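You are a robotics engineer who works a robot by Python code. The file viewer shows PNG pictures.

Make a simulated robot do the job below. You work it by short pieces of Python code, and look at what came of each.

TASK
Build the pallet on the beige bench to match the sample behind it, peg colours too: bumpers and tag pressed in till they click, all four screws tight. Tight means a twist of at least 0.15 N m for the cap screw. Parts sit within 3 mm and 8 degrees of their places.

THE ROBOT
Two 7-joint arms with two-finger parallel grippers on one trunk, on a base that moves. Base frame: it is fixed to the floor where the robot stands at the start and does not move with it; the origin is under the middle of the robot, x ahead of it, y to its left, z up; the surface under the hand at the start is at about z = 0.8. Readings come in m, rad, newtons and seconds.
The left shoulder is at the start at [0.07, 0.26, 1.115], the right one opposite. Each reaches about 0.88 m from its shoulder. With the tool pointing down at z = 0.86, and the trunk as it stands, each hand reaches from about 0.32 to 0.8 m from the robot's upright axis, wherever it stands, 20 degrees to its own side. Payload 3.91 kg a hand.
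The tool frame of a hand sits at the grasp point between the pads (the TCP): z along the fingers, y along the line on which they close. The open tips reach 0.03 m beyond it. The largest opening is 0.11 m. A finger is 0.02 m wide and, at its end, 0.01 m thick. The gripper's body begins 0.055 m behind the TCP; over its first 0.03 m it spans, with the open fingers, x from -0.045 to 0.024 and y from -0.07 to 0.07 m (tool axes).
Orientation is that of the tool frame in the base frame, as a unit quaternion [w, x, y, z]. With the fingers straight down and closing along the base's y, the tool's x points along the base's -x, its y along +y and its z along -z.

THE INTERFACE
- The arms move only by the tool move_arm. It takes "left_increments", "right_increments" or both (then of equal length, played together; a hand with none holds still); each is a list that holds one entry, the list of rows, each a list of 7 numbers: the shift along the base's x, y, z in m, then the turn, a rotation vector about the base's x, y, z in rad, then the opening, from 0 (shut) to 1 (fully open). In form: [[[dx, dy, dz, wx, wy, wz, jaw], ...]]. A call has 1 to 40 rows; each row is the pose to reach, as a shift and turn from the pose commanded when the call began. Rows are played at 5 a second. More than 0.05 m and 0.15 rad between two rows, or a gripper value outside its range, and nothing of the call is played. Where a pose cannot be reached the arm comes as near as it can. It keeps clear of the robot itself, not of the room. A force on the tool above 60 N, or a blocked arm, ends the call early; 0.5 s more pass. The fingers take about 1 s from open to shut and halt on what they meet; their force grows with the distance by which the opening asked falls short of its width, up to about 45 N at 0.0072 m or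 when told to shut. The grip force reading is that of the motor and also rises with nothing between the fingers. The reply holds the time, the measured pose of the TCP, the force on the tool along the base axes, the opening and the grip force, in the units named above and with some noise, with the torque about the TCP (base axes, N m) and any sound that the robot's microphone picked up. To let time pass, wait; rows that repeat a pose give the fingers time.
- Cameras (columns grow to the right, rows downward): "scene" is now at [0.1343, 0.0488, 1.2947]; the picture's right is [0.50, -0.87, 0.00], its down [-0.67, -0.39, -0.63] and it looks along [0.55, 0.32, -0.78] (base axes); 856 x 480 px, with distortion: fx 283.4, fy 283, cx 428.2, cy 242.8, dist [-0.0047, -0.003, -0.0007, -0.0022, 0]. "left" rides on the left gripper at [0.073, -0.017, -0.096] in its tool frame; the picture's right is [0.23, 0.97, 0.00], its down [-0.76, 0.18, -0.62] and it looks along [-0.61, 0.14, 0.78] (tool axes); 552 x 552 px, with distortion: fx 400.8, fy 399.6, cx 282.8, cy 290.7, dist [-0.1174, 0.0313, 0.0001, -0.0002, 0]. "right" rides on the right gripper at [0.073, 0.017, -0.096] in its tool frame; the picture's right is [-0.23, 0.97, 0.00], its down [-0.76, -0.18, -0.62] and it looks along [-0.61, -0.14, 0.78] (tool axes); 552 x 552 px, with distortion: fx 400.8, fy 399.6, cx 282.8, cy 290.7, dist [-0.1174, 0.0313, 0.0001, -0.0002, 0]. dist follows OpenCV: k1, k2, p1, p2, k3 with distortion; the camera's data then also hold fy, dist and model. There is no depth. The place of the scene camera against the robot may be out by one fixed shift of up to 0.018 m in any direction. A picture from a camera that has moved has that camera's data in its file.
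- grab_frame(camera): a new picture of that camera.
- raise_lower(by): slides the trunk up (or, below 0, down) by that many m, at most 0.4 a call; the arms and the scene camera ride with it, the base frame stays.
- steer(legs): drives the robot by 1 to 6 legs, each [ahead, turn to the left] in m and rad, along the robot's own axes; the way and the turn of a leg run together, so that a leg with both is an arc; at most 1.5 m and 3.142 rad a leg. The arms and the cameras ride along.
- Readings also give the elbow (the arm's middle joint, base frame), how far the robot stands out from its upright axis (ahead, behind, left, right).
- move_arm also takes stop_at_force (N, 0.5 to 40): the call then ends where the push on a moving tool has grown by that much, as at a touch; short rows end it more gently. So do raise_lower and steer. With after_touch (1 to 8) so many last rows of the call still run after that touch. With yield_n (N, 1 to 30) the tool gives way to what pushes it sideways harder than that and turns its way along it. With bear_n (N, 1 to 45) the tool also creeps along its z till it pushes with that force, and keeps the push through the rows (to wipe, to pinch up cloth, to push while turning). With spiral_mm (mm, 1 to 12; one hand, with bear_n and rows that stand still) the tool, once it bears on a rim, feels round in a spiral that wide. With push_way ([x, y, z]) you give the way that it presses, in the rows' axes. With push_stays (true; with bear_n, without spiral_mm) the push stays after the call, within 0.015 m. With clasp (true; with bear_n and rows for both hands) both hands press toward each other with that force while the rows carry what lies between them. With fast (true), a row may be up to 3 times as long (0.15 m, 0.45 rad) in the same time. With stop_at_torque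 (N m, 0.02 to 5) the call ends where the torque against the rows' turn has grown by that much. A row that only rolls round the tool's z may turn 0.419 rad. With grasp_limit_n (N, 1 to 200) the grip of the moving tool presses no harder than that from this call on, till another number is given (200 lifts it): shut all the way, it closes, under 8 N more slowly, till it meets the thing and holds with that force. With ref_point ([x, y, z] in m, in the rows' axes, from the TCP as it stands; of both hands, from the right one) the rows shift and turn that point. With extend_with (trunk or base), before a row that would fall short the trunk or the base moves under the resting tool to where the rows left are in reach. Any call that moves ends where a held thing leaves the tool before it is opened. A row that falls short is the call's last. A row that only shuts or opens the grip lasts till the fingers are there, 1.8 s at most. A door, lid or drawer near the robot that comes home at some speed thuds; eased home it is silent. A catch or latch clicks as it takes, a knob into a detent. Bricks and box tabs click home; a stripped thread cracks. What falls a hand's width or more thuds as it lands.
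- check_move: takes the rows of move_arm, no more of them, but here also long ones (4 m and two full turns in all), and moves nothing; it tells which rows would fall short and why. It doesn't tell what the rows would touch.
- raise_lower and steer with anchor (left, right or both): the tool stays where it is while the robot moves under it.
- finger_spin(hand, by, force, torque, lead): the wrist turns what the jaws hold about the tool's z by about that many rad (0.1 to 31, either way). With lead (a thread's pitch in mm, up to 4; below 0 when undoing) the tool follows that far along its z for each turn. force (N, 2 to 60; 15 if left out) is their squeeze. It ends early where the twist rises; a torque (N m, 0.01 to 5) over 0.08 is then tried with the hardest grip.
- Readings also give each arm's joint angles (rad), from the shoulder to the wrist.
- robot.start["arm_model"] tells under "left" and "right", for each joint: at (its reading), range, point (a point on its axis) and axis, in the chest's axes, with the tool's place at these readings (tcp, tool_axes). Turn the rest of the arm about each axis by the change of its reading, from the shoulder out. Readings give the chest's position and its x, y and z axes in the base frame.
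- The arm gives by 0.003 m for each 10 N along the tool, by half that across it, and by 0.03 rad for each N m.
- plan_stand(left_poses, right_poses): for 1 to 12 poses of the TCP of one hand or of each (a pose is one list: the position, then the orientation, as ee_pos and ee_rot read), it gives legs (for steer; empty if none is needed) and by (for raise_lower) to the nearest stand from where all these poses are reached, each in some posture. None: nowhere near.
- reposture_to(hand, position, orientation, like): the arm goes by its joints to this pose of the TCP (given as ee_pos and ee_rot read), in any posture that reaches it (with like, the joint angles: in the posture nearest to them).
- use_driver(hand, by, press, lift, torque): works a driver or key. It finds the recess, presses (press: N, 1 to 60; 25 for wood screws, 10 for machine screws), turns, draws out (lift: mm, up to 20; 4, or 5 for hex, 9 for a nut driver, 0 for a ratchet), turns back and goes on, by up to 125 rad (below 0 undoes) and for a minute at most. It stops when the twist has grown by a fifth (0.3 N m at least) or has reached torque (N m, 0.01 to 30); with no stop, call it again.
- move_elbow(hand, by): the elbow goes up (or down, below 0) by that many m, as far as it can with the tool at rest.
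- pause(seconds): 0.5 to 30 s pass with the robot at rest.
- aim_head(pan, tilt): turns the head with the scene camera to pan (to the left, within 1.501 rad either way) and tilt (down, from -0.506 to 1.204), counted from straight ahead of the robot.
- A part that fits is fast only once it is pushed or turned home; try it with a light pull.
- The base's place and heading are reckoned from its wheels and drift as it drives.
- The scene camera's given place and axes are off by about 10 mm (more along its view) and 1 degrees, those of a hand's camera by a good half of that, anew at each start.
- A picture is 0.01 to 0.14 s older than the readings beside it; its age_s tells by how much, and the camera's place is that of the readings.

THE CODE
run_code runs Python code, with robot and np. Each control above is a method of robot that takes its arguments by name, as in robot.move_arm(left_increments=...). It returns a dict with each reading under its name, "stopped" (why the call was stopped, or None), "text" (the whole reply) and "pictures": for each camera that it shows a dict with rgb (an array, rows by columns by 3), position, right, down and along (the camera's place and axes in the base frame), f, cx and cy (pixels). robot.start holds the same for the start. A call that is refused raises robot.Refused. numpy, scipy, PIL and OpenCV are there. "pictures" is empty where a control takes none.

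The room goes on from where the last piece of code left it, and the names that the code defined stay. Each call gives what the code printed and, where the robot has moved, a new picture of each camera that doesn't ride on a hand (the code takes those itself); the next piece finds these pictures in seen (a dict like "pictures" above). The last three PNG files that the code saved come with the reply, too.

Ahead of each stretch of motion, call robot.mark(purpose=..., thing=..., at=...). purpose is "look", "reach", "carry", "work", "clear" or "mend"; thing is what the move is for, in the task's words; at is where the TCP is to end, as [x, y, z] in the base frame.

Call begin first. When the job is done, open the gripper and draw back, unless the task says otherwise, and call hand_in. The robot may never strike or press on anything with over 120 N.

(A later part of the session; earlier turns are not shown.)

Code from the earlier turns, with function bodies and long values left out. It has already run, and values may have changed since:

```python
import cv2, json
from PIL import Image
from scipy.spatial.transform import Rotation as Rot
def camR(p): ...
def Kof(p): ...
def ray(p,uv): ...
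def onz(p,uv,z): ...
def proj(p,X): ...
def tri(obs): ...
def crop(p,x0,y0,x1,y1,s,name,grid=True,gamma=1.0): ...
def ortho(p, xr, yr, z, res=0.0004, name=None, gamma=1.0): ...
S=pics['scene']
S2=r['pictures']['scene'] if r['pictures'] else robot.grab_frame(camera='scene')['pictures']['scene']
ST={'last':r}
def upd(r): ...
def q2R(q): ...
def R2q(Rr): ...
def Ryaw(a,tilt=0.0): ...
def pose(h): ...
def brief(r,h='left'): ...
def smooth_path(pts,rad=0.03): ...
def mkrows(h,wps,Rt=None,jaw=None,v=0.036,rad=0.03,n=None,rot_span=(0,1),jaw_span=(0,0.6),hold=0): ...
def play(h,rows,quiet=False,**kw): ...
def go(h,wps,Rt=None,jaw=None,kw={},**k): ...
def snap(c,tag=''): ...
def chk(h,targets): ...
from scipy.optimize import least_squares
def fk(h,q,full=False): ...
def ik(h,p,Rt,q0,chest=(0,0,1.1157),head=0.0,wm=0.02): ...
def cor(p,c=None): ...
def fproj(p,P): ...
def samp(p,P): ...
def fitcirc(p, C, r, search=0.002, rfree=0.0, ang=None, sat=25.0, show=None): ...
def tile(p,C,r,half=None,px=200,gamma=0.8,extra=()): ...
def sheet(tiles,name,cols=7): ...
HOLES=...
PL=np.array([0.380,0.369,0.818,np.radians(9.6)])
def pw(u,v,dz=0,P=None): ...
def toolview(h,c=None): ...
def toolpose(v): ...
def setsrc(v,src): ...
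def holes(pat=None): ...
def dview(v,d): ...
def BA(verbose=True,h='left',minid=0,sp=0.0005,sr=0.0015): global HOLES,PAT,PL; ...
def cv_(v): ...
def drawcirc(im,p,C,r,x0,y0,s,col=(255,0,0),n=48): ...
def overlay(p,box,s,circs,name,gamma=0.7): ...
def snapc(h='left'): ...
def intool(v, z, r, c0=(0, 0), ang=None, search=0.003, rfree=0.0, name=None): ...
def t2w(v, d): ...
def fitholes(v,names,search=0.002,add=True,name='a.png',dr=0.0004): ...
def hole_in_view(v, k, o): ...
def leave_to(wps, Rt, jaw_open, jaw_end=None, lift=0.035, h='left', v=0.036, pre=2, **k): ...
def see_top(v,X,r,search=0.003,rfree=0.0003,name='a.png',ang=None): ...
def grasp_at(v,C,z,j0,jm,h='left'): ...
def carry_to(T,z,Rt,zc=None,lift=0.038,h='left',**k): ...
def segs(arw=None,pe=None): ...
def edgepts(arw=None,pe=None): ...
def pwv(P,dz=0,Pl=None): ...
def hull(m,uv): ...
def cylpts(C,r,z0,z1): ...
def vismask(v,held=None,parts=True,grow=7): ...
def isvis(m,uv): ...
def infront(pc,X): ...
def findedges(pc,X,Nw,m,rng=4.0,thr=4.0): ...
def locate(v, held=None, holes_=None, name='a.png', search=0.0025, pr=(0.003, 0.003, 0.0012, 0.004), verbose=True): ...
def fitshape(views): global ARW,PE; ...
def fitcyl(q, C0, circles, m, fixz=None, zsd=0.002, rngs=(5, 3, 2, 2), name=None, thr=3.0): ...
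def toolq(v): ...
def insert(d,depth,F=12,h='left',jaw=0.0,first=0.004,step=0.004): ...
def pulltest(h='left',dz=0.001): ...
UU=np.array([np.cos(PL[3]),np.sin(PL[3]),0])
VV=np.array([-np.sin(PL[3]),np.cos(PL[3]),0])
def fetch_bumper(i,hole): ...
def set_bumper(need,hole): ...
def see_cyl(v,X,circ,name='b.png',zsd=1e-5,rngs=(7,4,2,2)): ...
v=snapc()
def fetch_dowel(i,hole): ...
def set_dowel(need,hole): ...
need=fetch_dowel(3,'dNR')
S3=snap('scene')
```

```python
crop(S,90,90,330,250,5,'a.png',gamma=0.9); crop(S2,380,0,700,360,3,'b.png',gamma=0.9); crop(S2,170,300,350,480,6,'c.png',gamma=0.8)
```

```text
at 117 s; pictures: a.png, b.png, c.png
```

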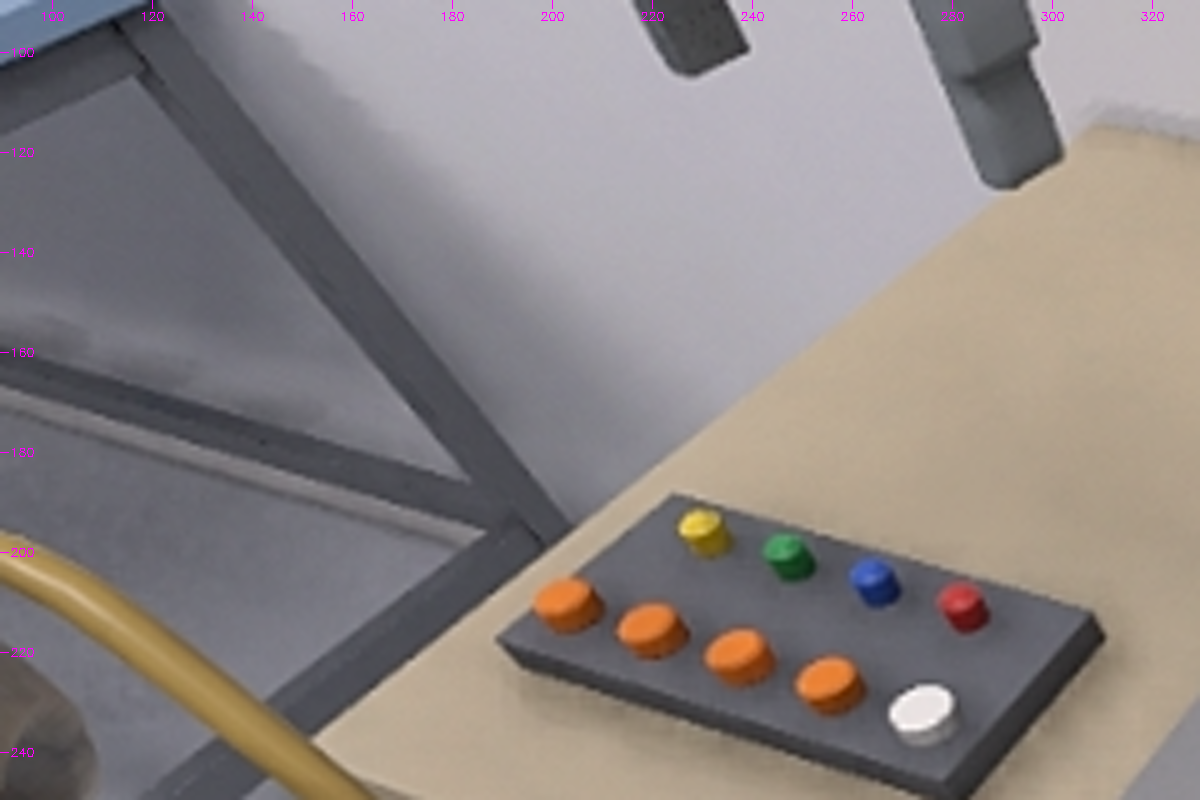

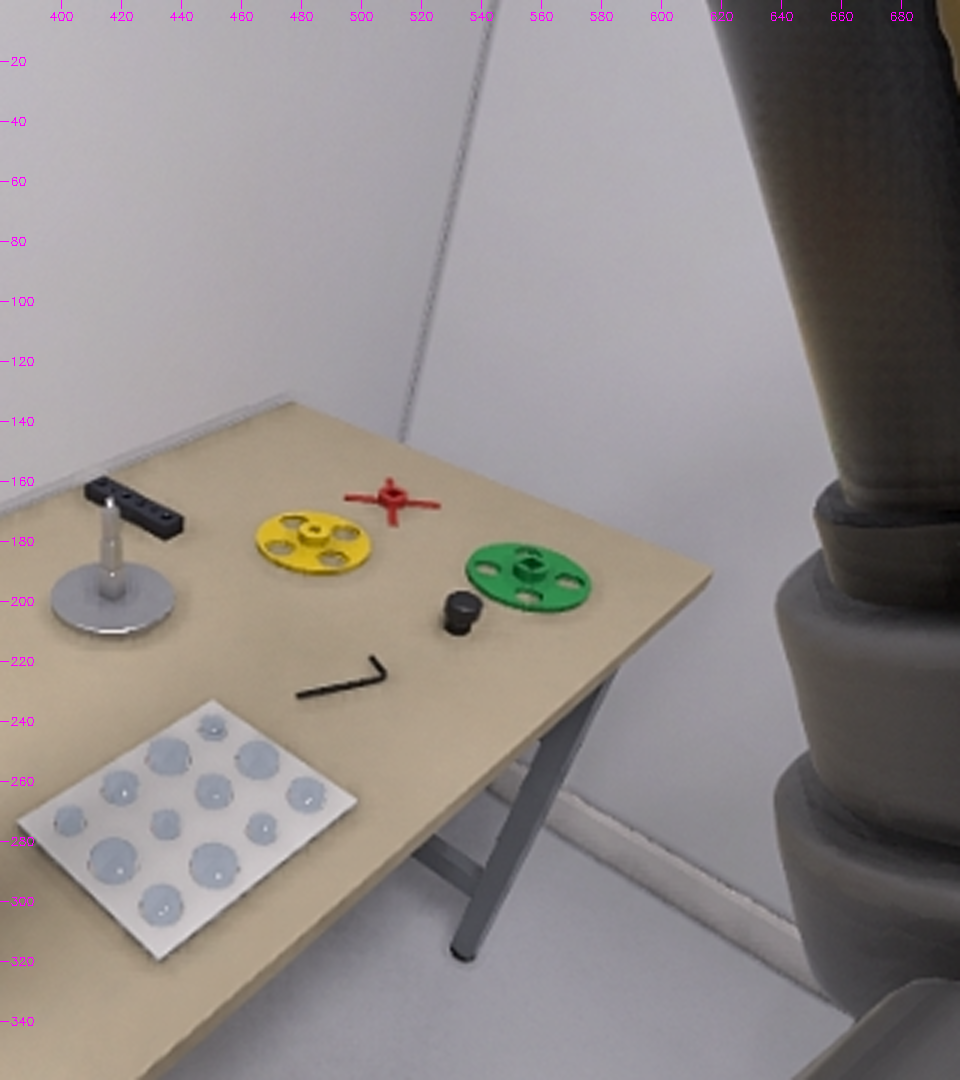

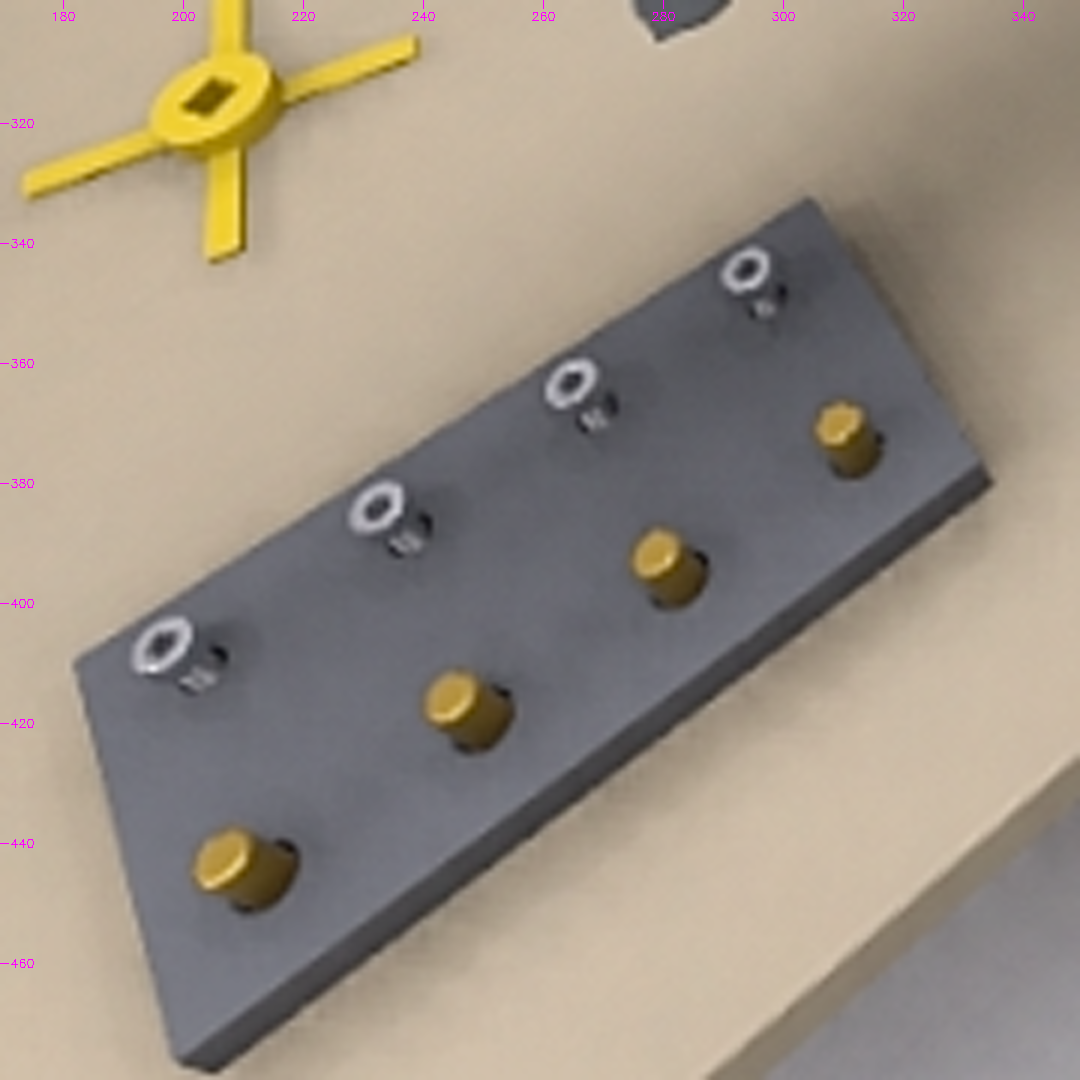

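```python
crop(S3,420,215,560,335,8,'a.png',gamma=0.8); crop(S2,250,140,470,290,6,'b.png',gamma=0.6); crop(S3,330,80,480,200,7,'c.png',gamma=0.9)
```

```text
at 117 s; pictures: a.png, b.png, c.png
```

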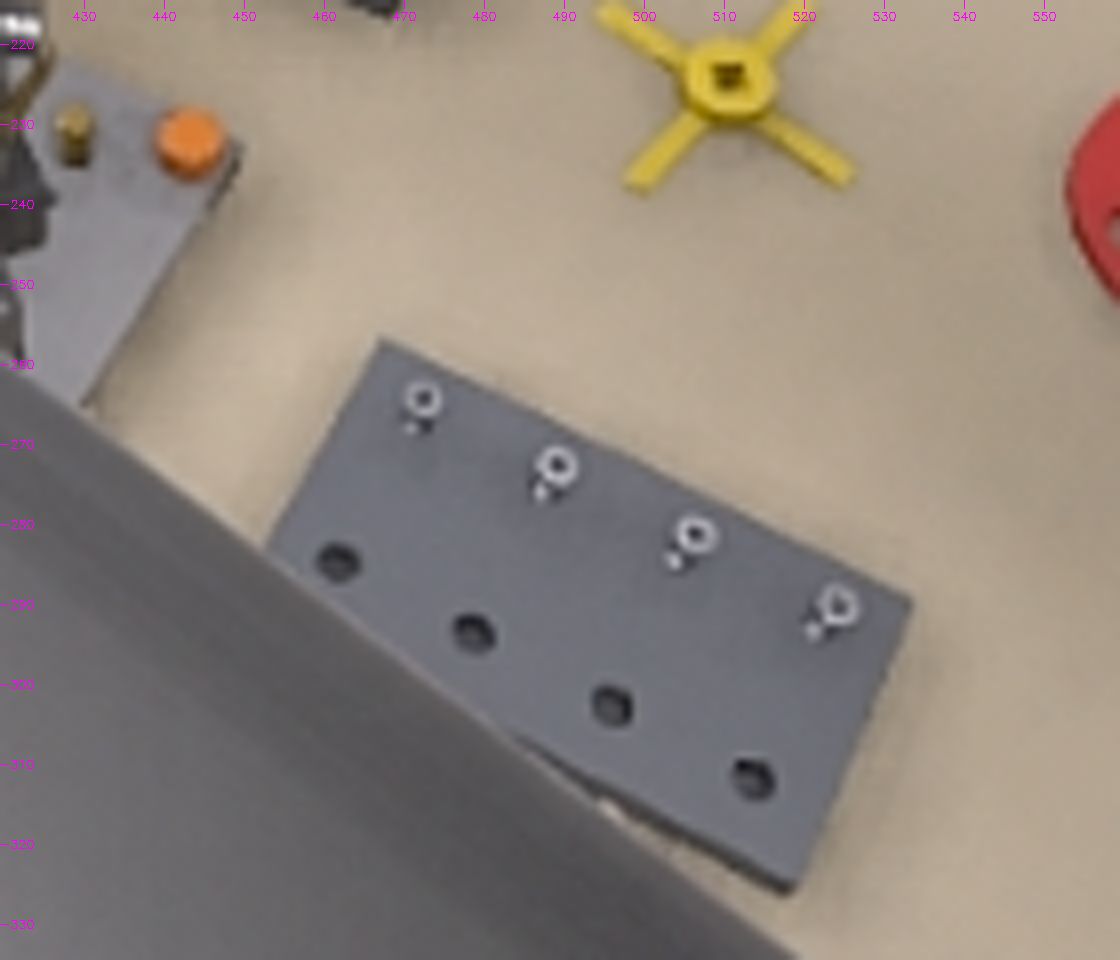

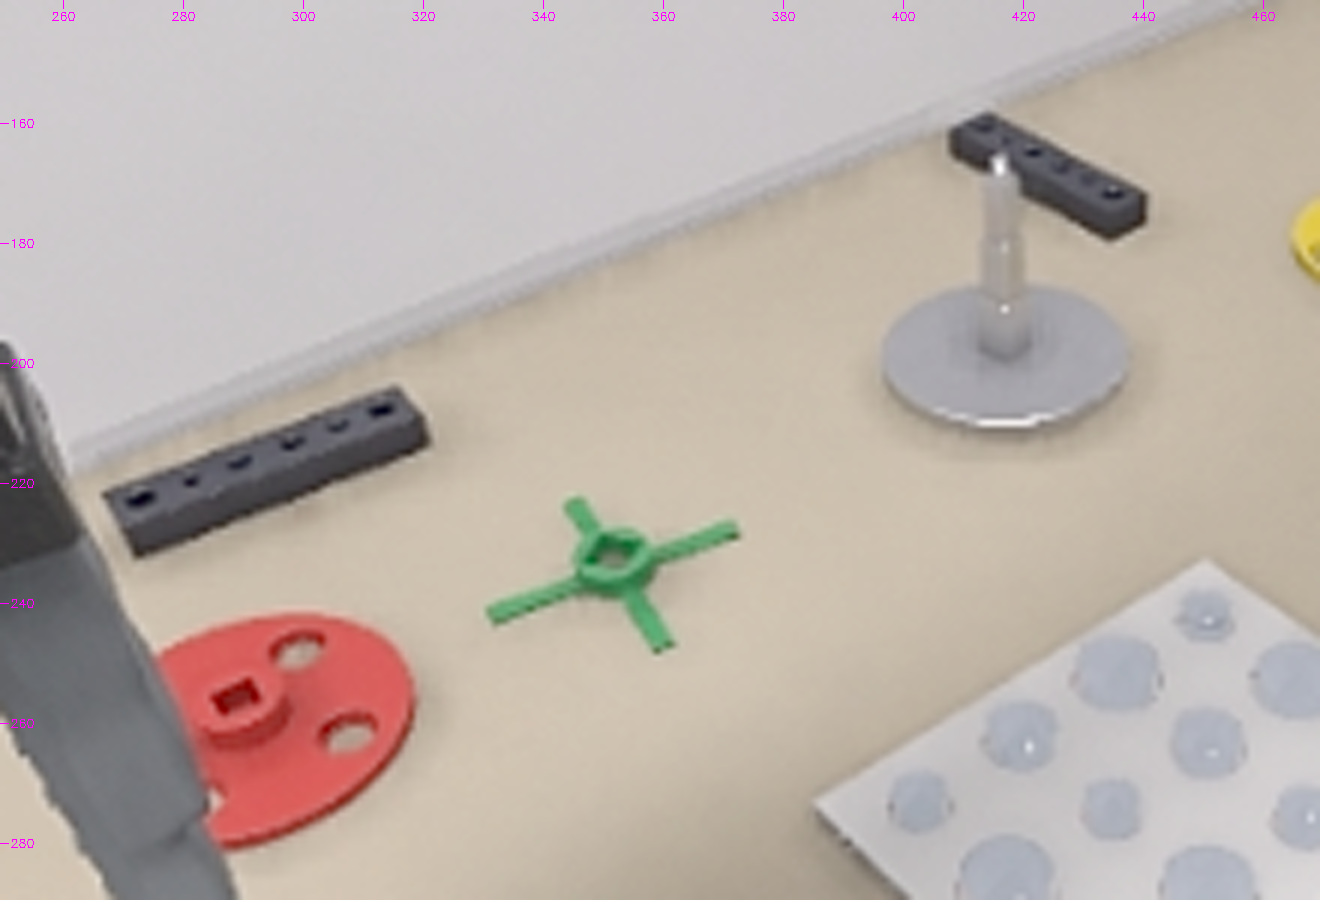

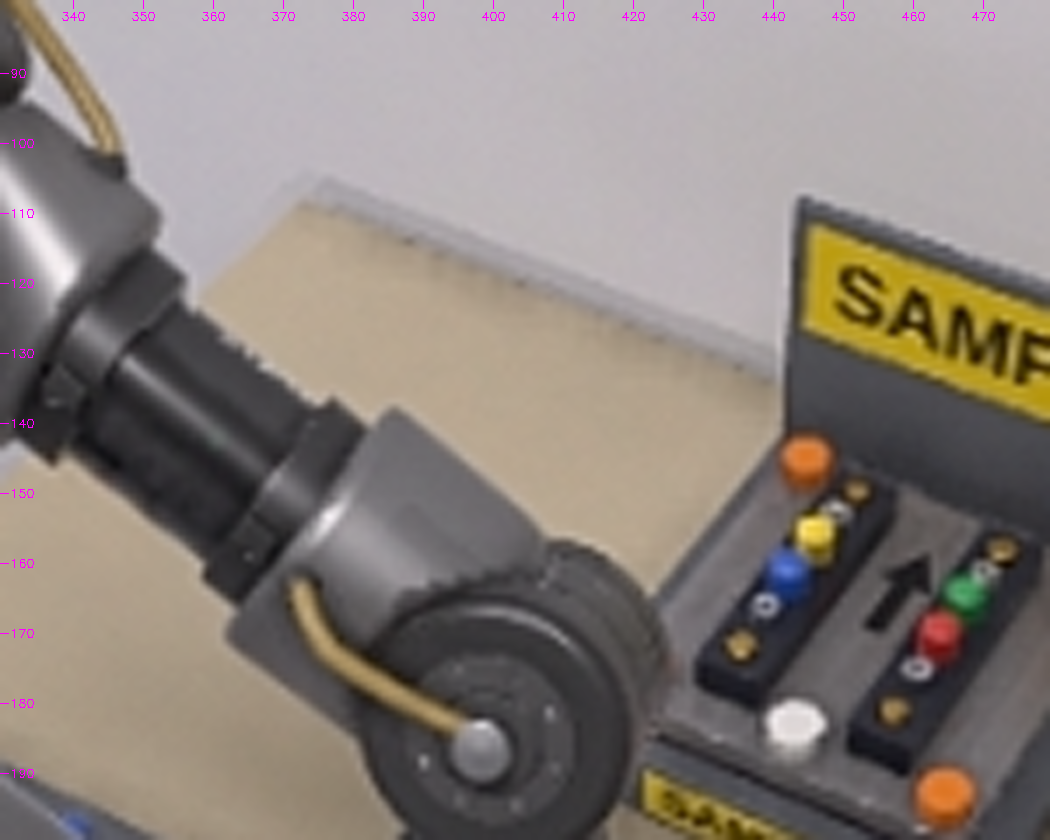

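```python
DWT=[np.array(x) for x in ((0.378,0.1682,0.837),(0.3863,0.1193,0.837),(0.3958,0.0692,0.837),(0.404,0.0196,0.837))]
SC=[np.array([0.4373,0.178,0.836])+np.array([0.0087,-0.0493,0])*i for i in range(4)]
kn=[(S,pw(*HOLES[k][:2]),uv) for k,uv in dict(bNL=(311.3,262),bNR=(378,283.5),bFL=(348.8,212),bFR=(407.8,228.2),tag=(344,271.8),dNL=(332.3,259.5),dNR=(365.6,269.7),dFL=(358.6,222),dFR=(389,230.3)).items()]
kn+=[(S,X,uv) for X,uv in zip(DWT,[(443.3,281),(469.3,289.2),(496.5,297.4),(524.5,305.8)])]+[(S2,X,uv) for X,uv in zip(DWT,[(206.5,442.5),(244.3,415.8),(278.5,391.5),(309,369.7)])]
kn+=[(S3,X*[1,1,0]+[0,0,0.8185],uv) for X,uv in zip(DWT,[(461.8,284.8),(478.8,293.7),(496,302.7),(513.8,311.8)])]
kn+=[(S,X,uv) for X,uv in zip(SC,[(452.4,257),(476.8,263.8),(502.3,271.1),(528.7,278.6)])]+[(S2,X,uv) for X,uv in zip(SC,[(196.3,407),(232.2,384),(264.6,363.2),(293.8,344.3)])]+[(S3,X,uv) for X,uv in zip(SC,[(472.3,264.3),(489,272.6),(506.3,281.2),(524.2,290.2)])]
kn+=[(S,np.array([0.3107,0.5461,0.831]),(273.8,231.3)),(S,np.array([0.2754,0.7436,0.8335]),(202.5,209.3)),(S3,pw(*HOLES['bFR'][:2],0.012),(443.3,231.8))]
ties={'r1a':[(S,(582.5,175.7)),(S2,(272.8,222.5)),(S3,(595.8,205.8))],'r1b':[(S,(627.7,186.8)),(S2,(313,207.8)),(S3,(631.4,222.3))],
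 'r2a':[(S,(828.5,252.3)),(S2,(435,171.5)),(S3,(781.7,308.2))],'r2b':[(S,(804.5,217)),(S2,(413.7,160.3)),(S3,(778.7,273.7))],
 'corner':[(S,(307.5,114.5)),(S3,(372.8,108.3))],'spindle':[(S,(814.5,228.5)),(S2,(416,165.5)),(S3,(760,293))],'yhub':[(S2,(204.5,315.7)),(S3,(510.7,224))]}
def scor(p,x,head=0.0):
    q=cor(p,x[:6]); q['position']=q['position']+Rot.from_rotvec([0,0,head]).apply(x[6:9]); return q
nm=list(ties); X0=np.ravel([tri(ties[k])[0] for k in nm])
def f(x):
    cs={id(p):scor(p,x) for p in (S,S2,S3)}; res=[fproj(cs[id(p)],X)-uv for p,X,uv in kn]
    for i,k in enumerate(nm): res+=[fproj(cs[id(p)],x[9+3*i:12+3*i])-uv for p,uv in ties[k]]
    z=x[9:].reshape(-1,3)[:,2]
    return np.r_[np.ravel(res)/0.5,x[:3]/0.01,x[3:6]/0.017,x[6:9]/0.01,(z[:4]-0.822)/0.002,(z[4]-0.802)/0.002]
s=least_squares(f,np.r_[np.zeros(9),X0],loss='soft_l1',x_scale='jac'); SX=s.x[:9]; print(np.round(SX,4),np.sqrt((s.fun[:-14]**2).mean())*0.5)
TP={k:s.x[9+3*i:12+3*i] for i,k in enumerate(nm)}
for k in nm: print(k,np.round(TP[k],4))
s1,s2,s3=[scor(p,SX) for p in (S,S2,S3)]
def uvw(X): return np.round([X@UU,X@VV,X[2]],3)
print('in bench axes (u,v)')
for k in nm: print(k,uvw(TP[k]))
print('back edge',[uvw(onz(s2,uv,0.802)) for uv in ((262,219),(340,190),(477,134))],[uvw(onz(s3,uv,0.802)) for uv in ((372.8,108.3),(440,134),(590,195.5),(810,280.7))])
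print('front edge',[uvw(onz(s2,uv,0.802)) for uv in ((617,190.5),(290,478))],uvw(onz(s1,(153,238),0.802)))
print('back skirting foot',[uvw(onz(s1,uv,0.0)) for uv in ((90,172.5),(181,200))])
print('side skirting foot',[uvw(onz(s2,uv,0.0)) for uv in ((563,278),(655,333))])
a=onz(s2,(563,278),0.0); vs=a@VV-0.015
for uv in ((544,5),(513.7,146)):
    d=ray(s2,uv); t=(vs-s2['position']@VV)/(d@VV); print('room corner',uvw(s2['position']+d*t))
print('leg foot',uvw(onz(s2,(534,319),0.0)))
```

```text
[-0.0078  0.001  -0.0096 -0.0018  0.0084  0.0024 -0.0037  0.0053 -0.007 ] 0.2657423794599343
r1a [ 0.8641 -0.0022  0.8214]
r1b [ 0.8751 -0.1135  0.8216]
r2a [ 0.8662 -0.5275  0.8214]
r2b [ 0.976  -0.5053  0.8215]
corner [0.7673 0.9073 0.8019]
spindle [ 0.7735 -0.4009  0.9176]
yhub [0.6373 0.1711 0.8115]
in bench axes (u,v)
r1a [ 0.85  -0.155  0.821]
r1b [ 0.841 -0.266  0.822]
r2a [ 0.76  -0.672  0.821]
r2b [ 0.872 -0.669  0.822]
corner [0.915 0.758 0.802]
spindle [ 0.691 -0.531  0.918]
yhub [0.658 0.056 0.811]
back edge [array([ 0.915, -0.142,  0.802]), array([ 0.903, -0.383,  0.802]), array([ 0.905, -1.066,  0.802])] [array([0.917, 0.756, 0.802]), array([0.919, 0.444, 0.802]), array([ 0.905, -0.133,  0.802]), array([ 0.915, -0.772,  0.802])]
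front edge [array([ 0.296, -1.06 ,  0.802]), array([0.298, 0.035, 0.802])] [0.311 0.754 0.802]
back skirting foot [array([0.915, 2.936, 0.   ]), array([0.915, 2.048, 0.   ])]
side skirting foot [array([ 0.388, -1.4  ,  0.   ]), array([-0.114, -1.414,  0.   ])]
room corner [ 0.915 -1.415  1.235]
room corner [ 0.915 -1.415  0.639]
leg foot [ 0.349 -1.026  0.   ]
at 117 s; pictures: none, as the robot has not moved
```

```python
tcp=np.array(robot.start['right_ee_pos'])
im=crop(S,440,0,840,280,3,'a.png',gamma=0.6)
def dline(im,p,A,B,x0,y0,s,col):
    uv=fproj(p,np.linspace(A,B,20)); pts=np.round((uv-[x0,y0]+.5)*s).astype(np.int32); cv2.polylines(im,[pts],False,col,1)
for z,col in ((0.055,(255,0,0)),(0.085,(0,255,0)),(0.12,(0,128,255))):
    P=[tcp+[x,y,z] for x,y in ((-0.024,-0.07),(-0.024,0.07),(0.045,0.07),(0.045,-0.07))]
    for i in range(4): dline(im,s1,P[i],P[(i+1)%4],440,0,3,col)
for sy in (-1,1):
    P=[tcp+[x,sy*0.055,z] for x,z in ((-0.01,-0.03),(0.01,-0.03),(0.01,0.04),(-0.01,0.04))]
    for i in range(4): dline(im,s1,P[i],P[(i+1)%4],440,0,3,(255,255,0))
Image.fromarray(im).save('a.png')
crop(S2,0,0,320,320,3,'b.png',gamma=0.6)
```

```text
at 117 s; pictures: a.png, b.png
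```

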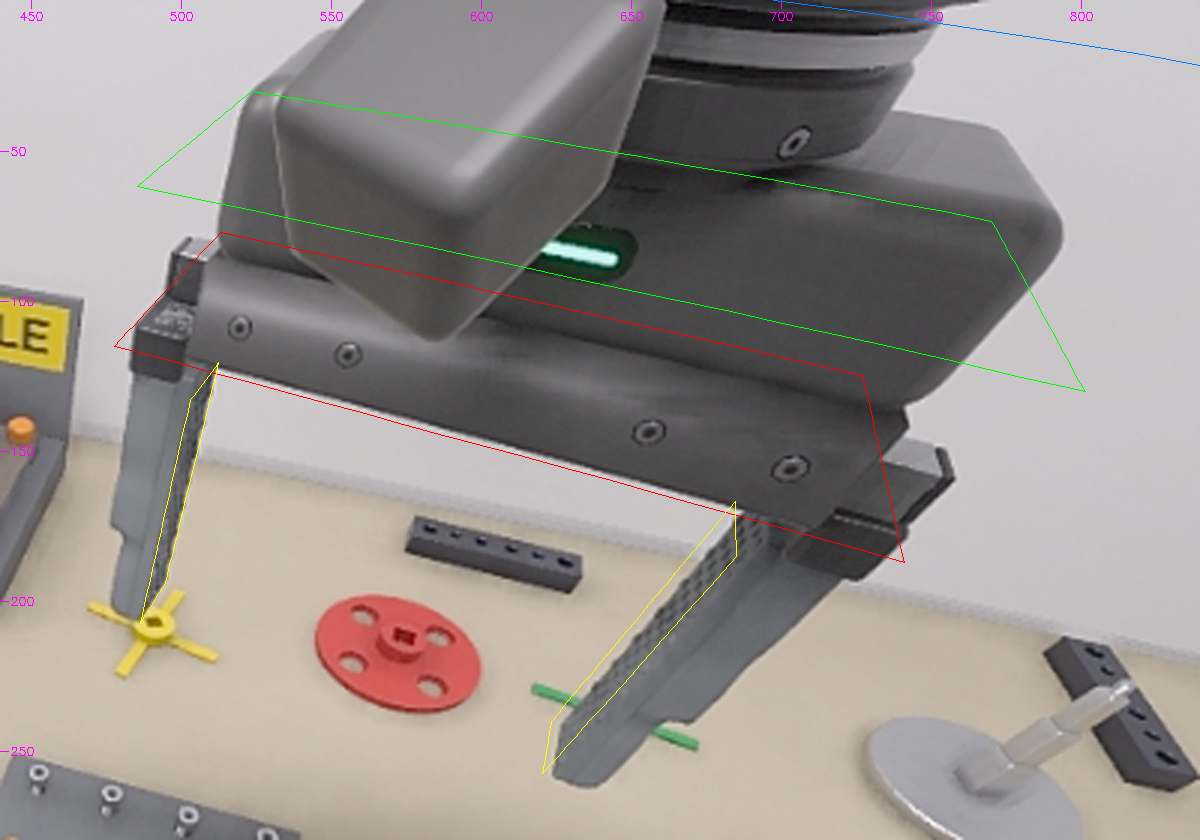

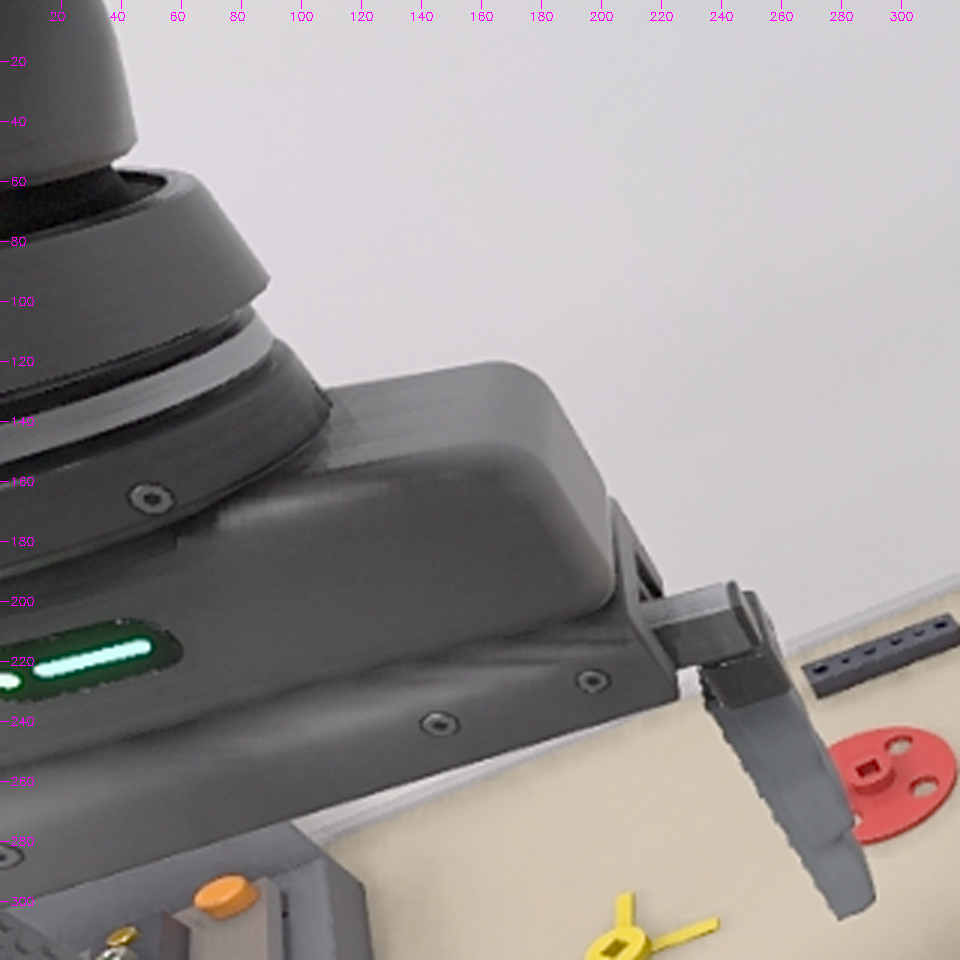

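```python
BY=PL[3]
def b2w(u,v,z=0): return UU*u+VV*v+[0,0,z]
def lean(Rt,a): return Rot.from_rotvec(-VV*a)*Rt   # top of the hand toward the robot
R1=(TP['r1a']+TP['r1b'])/2; R2=(TP['r2a']+TP['r2b'])/2
Y1=np.arctan2(*(TP['r1b']-TP['r1a'])[[1,0]]); Y2=np.arctan2(*(TP['r2b']-TP['r2a'])[[1,0]]); print(R1,R2,np.degrees([Y1,Y2]))
def tcp_for(tip,Rt): return np.array(tip)-Rt.apply([0,0,0.03])
RL=lean(Ryaw(Y1),np.radians(10)); print(RL.apply([0,0,1]))
qL=np.array([1.2,0.7,-1.9,1.2,-1.0,-0.2,0.8]); qR=np.array([1.2,0.7,1.9,1.2,1.0,-0.2,-1.8])
print('right now',ST['last']['right_joint angles'],'left now',ST['last']['left_joint angles'])
qRn=np.array(ST['last']['right_joint angles'])
for ua,zc in ((0.10,1.12),(0.12,1.12),(0.12,1.2),(0.14,1.2),(0.14,1.25)):
    ch=b2w(ua,-0.44,zc); print(ua,zc)
    for h,q0_,tip,Rt in (('left',qL,[R1[0],R1[1],0.808],RL),('right',qR,[R2[0],R2[1],0.808],Ryaw(Y2)),('right',np.array([1.9,0.3,-1.5,1.0,-1.2,0.5,-2]),[R2[0],R2[1],0.808],Ryaw(Y2)),('right',np.array([1.9,0.3,-1.5,1.0,-1.2,0.5,-2]),[R2[0],R2[1],0.808],Ryaw(Y2,np.radians(10)))):
        q,e,mar=ik(h,tcp_for(tip,Rt),Rt,q0_,chest=ch,head=BY); print('   ',h,np.round(q,2),'err %.3f'%e,'minmar %.2f j%d'%(mar.min(),mar.argmin()+1))
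```

```text
[ 0.86961944 -0.05781922  0.82152958] [ 0.92107983 -0.51638203  0.82146323] [-84.37425264  11.46304806]
[ 0.17092572  0.03062824 -0.98480775]
right now [2.489, -0.045, -1.503, 1.831, -1.255, 0.876, -2.655] left now [1.145, 0.852, -2.016, 2.004, -0.937, -0.564, 2.079]
0.1 1.12
    left [ 1.62  0.04 -2.22  0.46 -1.12  0.51  0.51] err 0.000 minmar 0.34 j3
    right [ 1.64 -0.06  2.57  0.44  1.07  0.9  -2.19] err 0.002 minmar 0.00 j3
    right [ 1.97  0.1  -2.57  1.42 -0.63  0.36 -3.  ] err 0.093 minmar 0.00 j7
    right [ 1.98  0.09 -2.57  1.51 -0.66  0.15 -3.  ] err 0.081 minmar 0.00 j3
0.12 1.12
    left [ 1.68  0.17 -2.11  0.77 -1.12  0.33  0.62] err 0.000 minmar 0.35 j5
    right [ 1.67 -0.15  2.3   0.6   1.21  0.64 -2.12] err 0.000 minmar 0.25 j2
    right [ 1.99  0.1  -2.57  1.48 -0.64  0.34 -3.  ] err 0.088 minmar 0.00 j3
    right [ 2.    0.1  -2.57  1.57 -0.67  0.13 -3.  ] err 0.075 minmar 0.00 j3
0.12 1.2
    left [ 1.51  0.12 -2.11  0.61 -1.04  0.3   0.56] err 0.000 minmar 0.43 j5
    right [ 1.49 -0.08  2.38  0.38  1.11  0.7  -2.1 ] err 0.000 minmar 0.19 j3
    right [ 1.84  0.09 -2.57  1.41 -0.64  0.23 -3.  ] err 0.091 minmar 0.00 j3
    right [ 1.84  0.08 -2.57  1.49 -0.67  0.02 -3.  ] err 0.079 minmar 0.00 j3
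0.14 1.2
    left [ 1.5   0.22 -1.93  0.8  -1.11  0.11  0.57] err 0.000 minmar 0.36 j5
    right [ 1.56 -0.23  2.19  0.72  1.12  0.45 -2.19] err 0.000 minmar 0.17 j2
    right [ 1.85  0.09 -2.57  1.47 -0.65  0.21 -3.  ] err 0.086 minmar 0.00 j3
    right [ 1.85  0.09 -2.57  1.55 -0.68 -0.   -3.  ] err 0.073 minmar 0.00 j3
0.14 1.25
    left [ 1.42  0.17 -2.01  0.68 -1.01  0.15  0.55] err 0.000 minmar 0.46 j5
    right [ 1.4  -0.12  2.12  0.38  1.16  0.44 -2.  ] err 0.000 minmar 0.28 j2
    right [ 1.75  0.08 -2.57  1.41 -0.65  0.15 -3.  ] err 0.089 minmar 0.00 j3
    right [ 1.75  0.08 -2.57  1.49 -0.68 -0.06 -3.  ] err 0.077 minmar 0.00 j3
at 117 s; pictures: none, as the robot has not moved
```

```python
print(uvw(PL[:3]),uvw(SC[0]),uvw(SC[3]))
PG={'red':np.array([0.3645,0.5795,0.837])}
for i,k in enumerate(('blue','green','yellow')): PG[k]=PG['red']+np.array([-0.0088,0.0492,0])*(i+1)
print(uvw(PG['red']))
def evalstand(u,vv,th,zc,verbose=False):
    ch=b2w(u,vv,zc); hd=BY+np.radians(th); out=[]
    q=np.array([1.3,0.8,-2.0,1.7,-1.0,-0.3,2.2])
    for nm_,p,yw in [('railL',pw(0,.038,.04),BY),('railLh',pw(0,.038,.085),BY),('scr',pw(-.034,-.038,.055),BY-.5),('s0',SC[0]+[0,0,.06],BY-.7),('s3',SC[3]+[0,0,.02],BY-.7),('pegR',pw(-.013,-.038,.09),BY),('red',PG['red']+[0,0,.02],BY),('yel',PG['yellow']+[0,0,.02],BY)]:
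        q,e,mar=ik('left',p,Ryaw(yw),q,chest=ch,head=hd); out.append((nm_,round(e,3),round(mar.min(),2),int(mar.argmin()+1)))
        if verbose: print(nm_,np.round(q,2))
    q=np.array([1.3,0.3,2.0,1.5,1.0,-0.3,-2.5])
    for nm_,p in (('railR',pw(0,-.038,.04)),('railRh',pw(0,-.038,.085))):
        q,e,mar=ik('right',p,Ryaw(BY),q,chest=ch,head=hd); out.append((nm_,round(e,3),round(mar.min(),2),int(mar.argmin()+1)))
        if verbose: print(nm_,np.round(q,2))
    print((u,vv,th,zc),' '.join('%s:%s%.2f/j%d'%(a,'' if b<0.001 else 'ERR%.3f '%b,c,d) for a,b,c,d in out))
for st in [(-0.1,0.25,0,1.2),(-0.1,0.25,0,1.3),(-0.1,0.35,0,1.25),(-0.08,0.3,0,1.35),(-0.05,0.2,0,1.35),(-0.1,0.3,20,1.3),(-0.05,0.2,20,1.35),(-0.05,0.35,-20,1.3),(-0.1,0.4,-15,1.25)]: evalstand(*st)
```

```text
[0.442 0.293 0.819] [0.462 0.098 0.836] [ 0.461 -0.052  0.836]
[0.461 0.506 0.837]
(-0.1, 0.25, 0, 1.2) railL:0.10/j7 railLh:0.05/j7 scr:0.35/j5 s0:ERR0.027 0.00/j2 s3:ERR0.107 0.00/j2 pegR:0.00/j7 red:0.35/j5 yel:0.38/j3 railR:ERR0.042 0.00/j5 railRh:ERR0.054 0.00/j4
(-0.1, 0.25, 0, 1.3) railL:0.26/j7 railLh:0.18/j7 scr:0.33/j2 s0:ERR0.032 0.00/j2 s3:ERR0.112 0.00/j2 pegR:ERR0.036 0.00/j2 red:0.09/j6 yel:0.13/j6 railR:ERR0.029 0.00/j4 railRh:ERR0.035 0.00/j4
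(-0.1, 0.35, 0, 1.25) railL:0.18/j7 railLh:0.11/j7 scr:0.06/j2 s0:ERR0.080 0.00/j2 s3:ERR0.169 0.00/j2 pegR:0.06/j2 red:0.29/j7 yel:0.38/j5 railR:ERR0.057 0.00/j2 railRh:ERR0.061 0.00/j2
(-0.08, 0.3, 0, 1.35) railL:0.30/j7 railLh:0.21/j7 scr:0.20/j2 s0:ERR0.053 0.00/j2 s3:ERR0.143 0.00/j2 pegR:ERR0.007 0.00/j5 red:0.21/j6 yel:0.22/j6 railR:ERR0.037 0.00/j2 railRh:ERR0.046 0.00/j4
(-0.05, 0.2, 0, 1.35) railL:0.27/j7 railLh:0.17/j7 scr:0.35/j5 s0:0.00/j2 s3:ERR0.075 0.00/j2 pegR:0.03/j6 red:0.17/j6 yel:0.23/j6 railR:ERR0.048 0.00/j2 railRh:ERR0.055 0.00/j2
(-0.1, 0.3, 20, 1.3) railL:ERR0.025 0.00/j2 railLh:ERR0.023 0.00/j2 scr:ERR0.044 0.00/j2 s0:ERR0.138 0.00/j2 s3:ERR0.226 0.00/j2 pegR:ERR0.049 0.00/j2 red:0.13/j2 yel:0.35/j3 railR:ERR0.010 0.00/j2 railRh:ERR0.014 0.00/j2
(-0.05, 0.2, 20, 1.35) railL:0.17/j2 railLh:0.19/j2 scr:0.05/j2 s0:ERR0.072 0.00/j2 s3:ERR0.151 0.00/j2 pegR:ERR0.015 0.00/j2 red:0.31/j2 yel:0.46/j5 railR:ERR0.059 0.00/j2 railRh:ERR0.066 0.00/j2
(-0.05, 0.35, -20, 1.3) railL:ERR0.016 0.00/j7 railLh:ERR0.029 0.00/j5 scr:0.10/j7 s0:0.04/j2 s3:ERR0.077 0.00/j2 pegR:ERR0.023 0.00/j6 red:ERR0.009 0.00/j6 yel:ERR0.009 0.00/j6 railR:ERR0.060 0.00/j2 railRh:ERR0.064 0.00/j4
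(-0.1, 0.4, -15, 1.25) railL:0.00/j7 railLh:ERR0.007 0.00/j5 scr:0.28/j7 s0:ERR0.048 0.00/j2 s3:ERR0.134 0.00/j2 pegR:ERR0.043 0.00/j2 red:ERR0.024 0.00/j6 yel:ERR0.027 0.00/j6 railR:ERR0.027 0.00/j4 railRh:ERR0.031 0.00/j4
at 117 s; pictures: none, as the robot has not moved
```

```python
def evalstand(u,vv,th,zc,verbose=False):
    ch=b2w(u,vv,zc); hd=BY+np.radians(th); out=[]
    def run(h,lst,q0_):
        for nm_,p,yw in lst:
            q,e,mar=ik(h,p,Ryaw(yw),q0_,chest=ch,head=hd); out.append((h[0]+nm_,round(e,3),round(mar.min(),2),int(mar.argmin()+1)))
            if verbose: print(h,nm_,np.round(q,2))
    run('left',[('rail',pw(0,.038,.04),BY),('railh',pw(0,.038,.085),BY),('pegR',pw(-.013,-.038,.09),BY),('red',PG['red']+[0,0,.02],BY),('yel',PG['yellow']+[0,0,.02],BY)],np.array([1.2,0.5,-1.9,1.6,-1.1,-0.3,2.5]))
    run('right',[('rail',pw(0,-.038,.04),BY),('railh',pw(0,-.038,.085),BY),('scrL',pw(-.034,.038,.09),BY+.7),('s0',SC[0]+[0,0,.06],BY+.7),('s3',SC[3]+[0,0,.02],BY+.7)],np.array([1.2,0.3,1.9,1.5,1.1,-0.3,-2.5]))
    print((u,vv,th,zc),' '.join('%s:%s%.2f/j%d'%(a,'' if b<0.001 else 'ERR%.3f '%b,c,d) for a,b,c,d in out))
for st in [(0,0.29,0,1.3),(0,0.29,0,1.38),(0.04,0.29,0,1.38),(-0.04,0.29,0,1.3),(-0.04,0.29,0,1.38),(0,0.2,12,1.38),(0,0.1,25,1.38),(0,0.0,35,1.38),(0,0.4,-14,1.38),(0.0,0.33,0,1.38)]: evalstand(*st)
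```

```text
(0, 0.29, 0, 1.3) lrail:ERR0.001 0.00/j7 lrailh:ERR0.014 0.00/j7 lpegR:ERR0.020 0.00/j5 lred:0.20/j7 lyel:0.35/j5 rrail:ERR0.083 0.00/j4 rrailh:ERR0.099 0.00/j2 rscrL:ERR0.101 0.00/j4 rs0:ERR0.084 0.00/j2 rs3:ERR0.059 0.00/j2
(0, 0.29, 0, 1.38) lrail:0.18/j7 lrailh:0.03/j7 lpegR:0.00/j7 lred:0.39/j7 lyel:0.53/j5 rrail:ERR0.067 0.00/j4 rrailh:ERR0.077 0.00/j4 rscrL:ERR0.088 0.00/j2 rs0:ERR0.070 0.00/j2 rs3:ERR0.012 0.00/j7
(0.04, 0.29, 0, 1.38) lrail:0.05/j7 lrailh:ERR0.005 0.00/j5 lpegR:ERR0.011 0.00/j5 lred:0.32/j7 lyel:0.54/j5 rrail:ERR0.085 0.00/j4 rrailh:ERR0.121 0.00/j2 rscrL:ERR0.106 0.00/j2 rs0:ERR0.089 0.00/j2 rs3:ERR0.029 0.00/j5
(-0.04, 0.29, 0, 1.3) lrail:0.07/j7 lrailh:0.00/j7 lpegR:ERR0.001 0.00/j7 lred:0.30/j7 lyel:0.35/j5 rrail:ERR0.065 0.00/j4 rrailh:ERR0.076 0.00/j2 rscrL:ERR0.078 0.00/j4 rs0:ERR0.065 0.00/j2 rs3:ERR0.035 0.00/j5
(-0.04, 0.29, 0, 1.38) lrail:0.28/j7 lrailh:0.16/j7 lpegR:0.14/j7 lred:0.41/j5 lyel:0.52/j5 rrail:ERR0.048 0.00/j4 rrailh:ERR0.058 0.00/j4 rscrL:ERR0.070 0.00/j2 rs0:ERR0.051 0.00/j7 rs3:0.00/j5
(0, 0.2, 12, 1.38) lrail:0.35/j5 lrailh:0.24/j7 lpegR:0.16/j7 lred:0.43/j5 lyel:0.54/j5 rrail:ERR0.066 0.00/j4 rrailh:ERR0.077 0.00/j4 rscrL:ERR0.080 0.00/j2 rs0:ERR0.056 0.00/j2 rs3:ERR0.028 0.00/j2
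(0, 0.1, 25, 1.38) lrail:0.35/j2 lrailh:0.35/j5 lpegR:0.23/j2 lred:0.49/j3 lyel:0.02/j3 rrail:ERR0.057 0.00/j2 rrailh:ERR0.068 0.00/j4 rscrL:ERR0.060 0.00/j4 rs0:ERR0.042 0.00/j7 rs3:ERR0.037 0.00/j7
(0, 0.0, 35, 1.38) lrail:0.24/j2 lrailh:0.29/j2 lpegR:0.21/j2 lred:ERR0.016 0.00/j3 lyel:ERR0.061 0.00/j3 rrail:ERR0.037 0.00/j2 rrailh:ERR0.047 0.00/j2 rscrL:ERR0.033 0.00/j2 rs0:ERR0.039 0.00/j2 rs3:ERR0.009 0.00/j7
(0, 0.4, -14, 1.38) lrail:0.03/j7 lrailh:ERR0.011 0.00/j5 lpegR:ERR0.006 0.00/j5 lred:0.12/j7 lyel:0.38/j7 rrail:ERR0.056 0.00/j4 rrailh:ERR0.067 0.00/j4 rscrL:ERR0.086 0.00/j2 rs0:ERR0.051 0.00/j2 rs3:0.35/j5
(0.0, 0.33, 0, 1.38) lrail:0.18/j7 lrailh:0.03/j7 lpegR:0.05/j7 lred:0.34/j7 lyel:0.49/j5 rrail:ERR0.082 0.00/j2 rrailh:ERR0.091 0.00/j2 rscrL:ERR0.089 0.00/j2 rs0:ERR0.065 0.00/j2 rs3:ERR0.017 0.00/j5
at 117 s; pictures: none, as the robot has not moved
```

```python
def evalstand(u,vv,th,zc,verbose=False):
    ch=b2w(u,vv,zc); hd=BY+np.radians(th); out=[]
    def run(h,lst,q0_):
        for nm_,p,yw in lst:
            q,e,mar=ik(h,p,Ryaw(yw),q0_,chest=ch,head=hd); out.append((h[0]+nm_,round(e,3),round(mar.min(),2),int(mar.argmin()+1)))
            if verbose: print(h,nm_,np.round(q,2))
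    run('left',[('rail',pw(0,.038,.04),BY),('railh',pw(0,.038,.085),BY),('pegR',pw(-.013,-.038,.09),BY),('red',PG['red']+[0,0,.02],BY),('yel',PG['yellow']+[0,0,.02],BY),('s0',SC[0]+[0,0,.06],BY-.8),('s3',SC[3]+[0,0,.02],BY-.8)],np.array([1.2,0.5,-1.9,1.6,-1.1,-0.3,2.3]))
    run('right',[('rail',pw(0,-.038,.04),BY),('railh',pw(0,-.038,.085),BY),('scrL',pw(-.034,.038,.09),BY+.7),('s0',SC[0]+[0,0,.06],BY+.7),('s3',SC[3]+[0,0,.02],BY+.7)],np.array([1.2,0.5,-1.9,1.6,-1.1,-0.3,2.3]))
    print((u,vv,th,zc),' '.join('%s:%s%.2f/j%d'%(a,'' if b<0.001 else 'ERR%.3f '%b,c,d) for a,b,c,d in out))
for st in [(0,0.29,0,1.38),(-0.04,0.29,0,1.38),(-0.08,0.29,0,1.35),(-0.05,0.2,0,1.38),(-0.05,0.12,0,1.38),(-0.02,0.12,0,1.38),(0,0.2,12,1.38),(0,0.1,15,1.38),(0,0.1,25,1.38),(0,0.0,20,1.38),(0,0.0,10,1.38),(0,0.0,35,1.38)]: evalstand(*st)
for ua,zc in ((0.10,1.15),(0.12,1.15),(0.12,1.2),(0.14,1.2),(0.14,1.25)):
    ch=b2w(ua,-0.44,zc); print(ua,zc)
    for h,q0_,tip,Rt in (('left',qL,[R1[0],R1[1],0.808],RL),('right',np.array([1.5,0.3,-2,0.8,-1.1,0.2,2.0]),[R2[0],R2[1],0.808],Ryaw(Y2))):
        q,e,mar=ik(h,tcp_for(tip,Rt),Rt,q0_,chest=ch,head=BY); print('   ',h,np.round(q,2),'err %.3f'%e,'minmar %.2f j%d'%(mar.min(),mar.argmin()+1))
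```

```text
(0, 0.29, 0, 1.38) lrail:0.18/j7 lrailh:0.03/j7 lpegR:0.00/j7 lred:0.38/j5 lyel:0.51/j5 ls0:ERR0.032 0.00/j2 ls3:ERR0.121 0.00/j2 rrail:0.18/j7 rrailh:0.03/j7 rscrL:0.24/j2 rs0:0.35/j5 rs3:0.55/j3
(-0.04, 0.29, 0, 1.38) lrail:0.28/j7 lrailh:0.16/j7 lpegR:0.14/j7 lred:0.38/j5 lyel:0.50/j5 ls0:ERR0.039 0.00/j2 ls3:ERR0.132 0.00/j2 rrail:0.28/j7 rrailh:0.16/j7 rscrL:0.23/j2 rs0:0.38/j5 rs3:0.53/j3
(-0.08, 0.29, 0, 1.35) lrail:0.30/j7 lrailh:0.21/j7 lpegR:0.19/j7 lred:0.35/j5 lyel:0.43/j5 ls0:ERR0.048 0.00/j2 ls3:ERR0.137 0.00/j2 rrail:0.30/j7 rrailh:0.21/j7 rscrL:0.22/j2 rs0:0.35/j5 rs3:0.51/j5
(-0.05, 0.2, 0, 1.38) lrail:0.35/j7 lrailh:0.24/j7 lpegR:0.14/j7 lred:0.45/j5 lyel:0.56/j5 ls0:0.03/j2 ls3:ERR0.080 0.00/j2 rrail:0.14/j2 rrailh:0.18/j2 rscrL:ERR0.002 0.00/j2 rs0:0.35/j5 rs3:0.51/j5
(-0.05, 0.12, 0, 1.38) lrail:0.37/j5 lrailh:0.34/j7 lpegR:0.19/j7 lred:0.51/j5 lyel:0.57/j3 ls0:0.23/j2 ls3:ERR0.034 0.00/j2 rrail:ERR0.008 0.00/j2 rrailh:ERR0.009 0.00/j2 rscrL:ERR0.042 0.00/j2 rs0:0.35/j5 rs3:0.45/j5
(-0.02, 0.12, 0, 1.38) lrail:0.37/j5 lrailh:0.27/j7 lpegR:0.10/j7 lred:0.52/j5 lyel:0.60/j3 ls0:0.27/j2 ls3:ERR0.026 0.00/j2 rrail:ERR0.001 0.00/j2 rrailh:ERR0.004 0.00/j2 rscrL:ERR0.038 0.00/j2 rs0:0.35/j5 rs3:0.44/j5
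(0, 0.2, 12, 1.38) lrail:0.35/j5 lrailh:0.24/j7 lpegR:0.16/j7 lred:0.41/j5 lyel:0.51/j5 ls0:ERR0.030 0.00/j2 ls3:ERR0.110 0.00/j2 rrail:0.05/j7 rrailh:ERR0.009 0.00/j7 rscrL:0.23/j2 rs0:0.35/j5 rs3:0.55/j5
(0, 0.1, 15, 1.38) lrail:0.35/j5 lrailh:0.35/j5 lpegR:0.26/j7 lred:0.47/j5 lyel:0.45/j3 ls0:0.00/j2 ls3:ERR0.064 0.00/j2 rrail:0.11/j5 rrailh:0.00/j7 rscrL:0.01/j2 rs0:0.35/j5 rs3:0.46/j5
(0, 0.1, 25, 1.38) lrail:0.35/j5 lrailh:0.35/j5 lpegR:0.23/j2 lred:0.47/j5 lyel:0.02/j3 ls0:ERR0.029 0.00/j2 ls3:ERR0.097 0.00/j2 rrail:0.00/j7 rrailh:ERR0.021 0.00/j7 rscrL:0.24/j2 rs0:0.35/j5 rs3:0.54/j5
(0, 0.0, 20, 1.38) lrail:0.40/j5 lrailh:0.35/j5 lpegR:0.35/j5 lred:0.47/j3 lyel:ERR0.018 0.00/j3 ls0:0.15/j2 ls3:ERR0.032 0.00/j2 rrail:0.07/j2 rrailh:0.06/j2 rscrL:ERR0.028 0.00/j2 rs0:0.35/j5 rs3:0.39/j5
(0, 0.0, 10, 1.38) lrail:0.42/j5 lrailh:0.35/j5 lpegR:0.35/j5 lred:0.55/j5 lyel:0.20/j3 ls0:0.35/j5 ls3:0.01/j2 rrail:ERR0.027 0.00/j2 rrailh:ERR0.026 0.00/j2 rscrL:ERR0.065 0.00/j2 rs0:0.29/j2 rs3:0.37/j5
(0, 0.0, 35, 1.38) lrail:0.24/j2 lrailh:0.29/j2 lpegR:0.21/j2 lred:ERR0.016 0.00/j3 lyel:ERR0.061 0.00/j3 ls0:ERR0.025 0.00/j2 ls3:ERR0.081 0.00/j2 rrail:0.00/j5 rrailh:ERR0.016 0.00/j7 rscrL:0.18/j2 rs0:0.25/j7 rs3:0.49/j5
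0.1 1.15
    left [ 1.56  0.01 -2.25  0.38 -1.09  0.53  0.49] err 0.000 minmar 0.32 j3
    right [ 1.59 -0.03 -2.57  0.42 -1.01  0.88  2.27] err 0.003 minmar 0.00 j3
0.12 1.15
    left [ 1.61  0.16 -2.06  0.71 -1.12  0.28  0.57] err 0.000 minmar 0.35 j5
    right [ 1.61  0.04 -2.3   0.54 -1.18  0.63  2.16] err 0.000 minmar 0.27 j3
0.12 1.2
    left [ 1.51  0.12 -2.11  0.61 -1.04  0.3   0.56] err 0.000 minmar 0.43 j5
    right [ 1.49 -0.02 -2.39  0.38 -1.1   0.7   2.15] err 0.000 minmar 0.18 j3
0.14 1.2
    left [ 1.5   0.22 -1.93  0.8  -1.11  0.11  0.57] err 0.000 minmar 0.36 j5
    right [ 1.56  0.13 -2.19  0.72 -1.12  0.45  2.25] err 0.000 minmar 0.35 j5
0.14 1.25
    left [ 1.42  0.17 -2.01  0.68 -1.01  0.15  0.55] err 0.000 minmar 0.46 j5
    right [ 1.42  0.05 -2.2   0.48 -1.1   0.47  2.14] err 0.000 minmar 0.36 j5
at 117 s; pictures: none, as the robot has not moved
```

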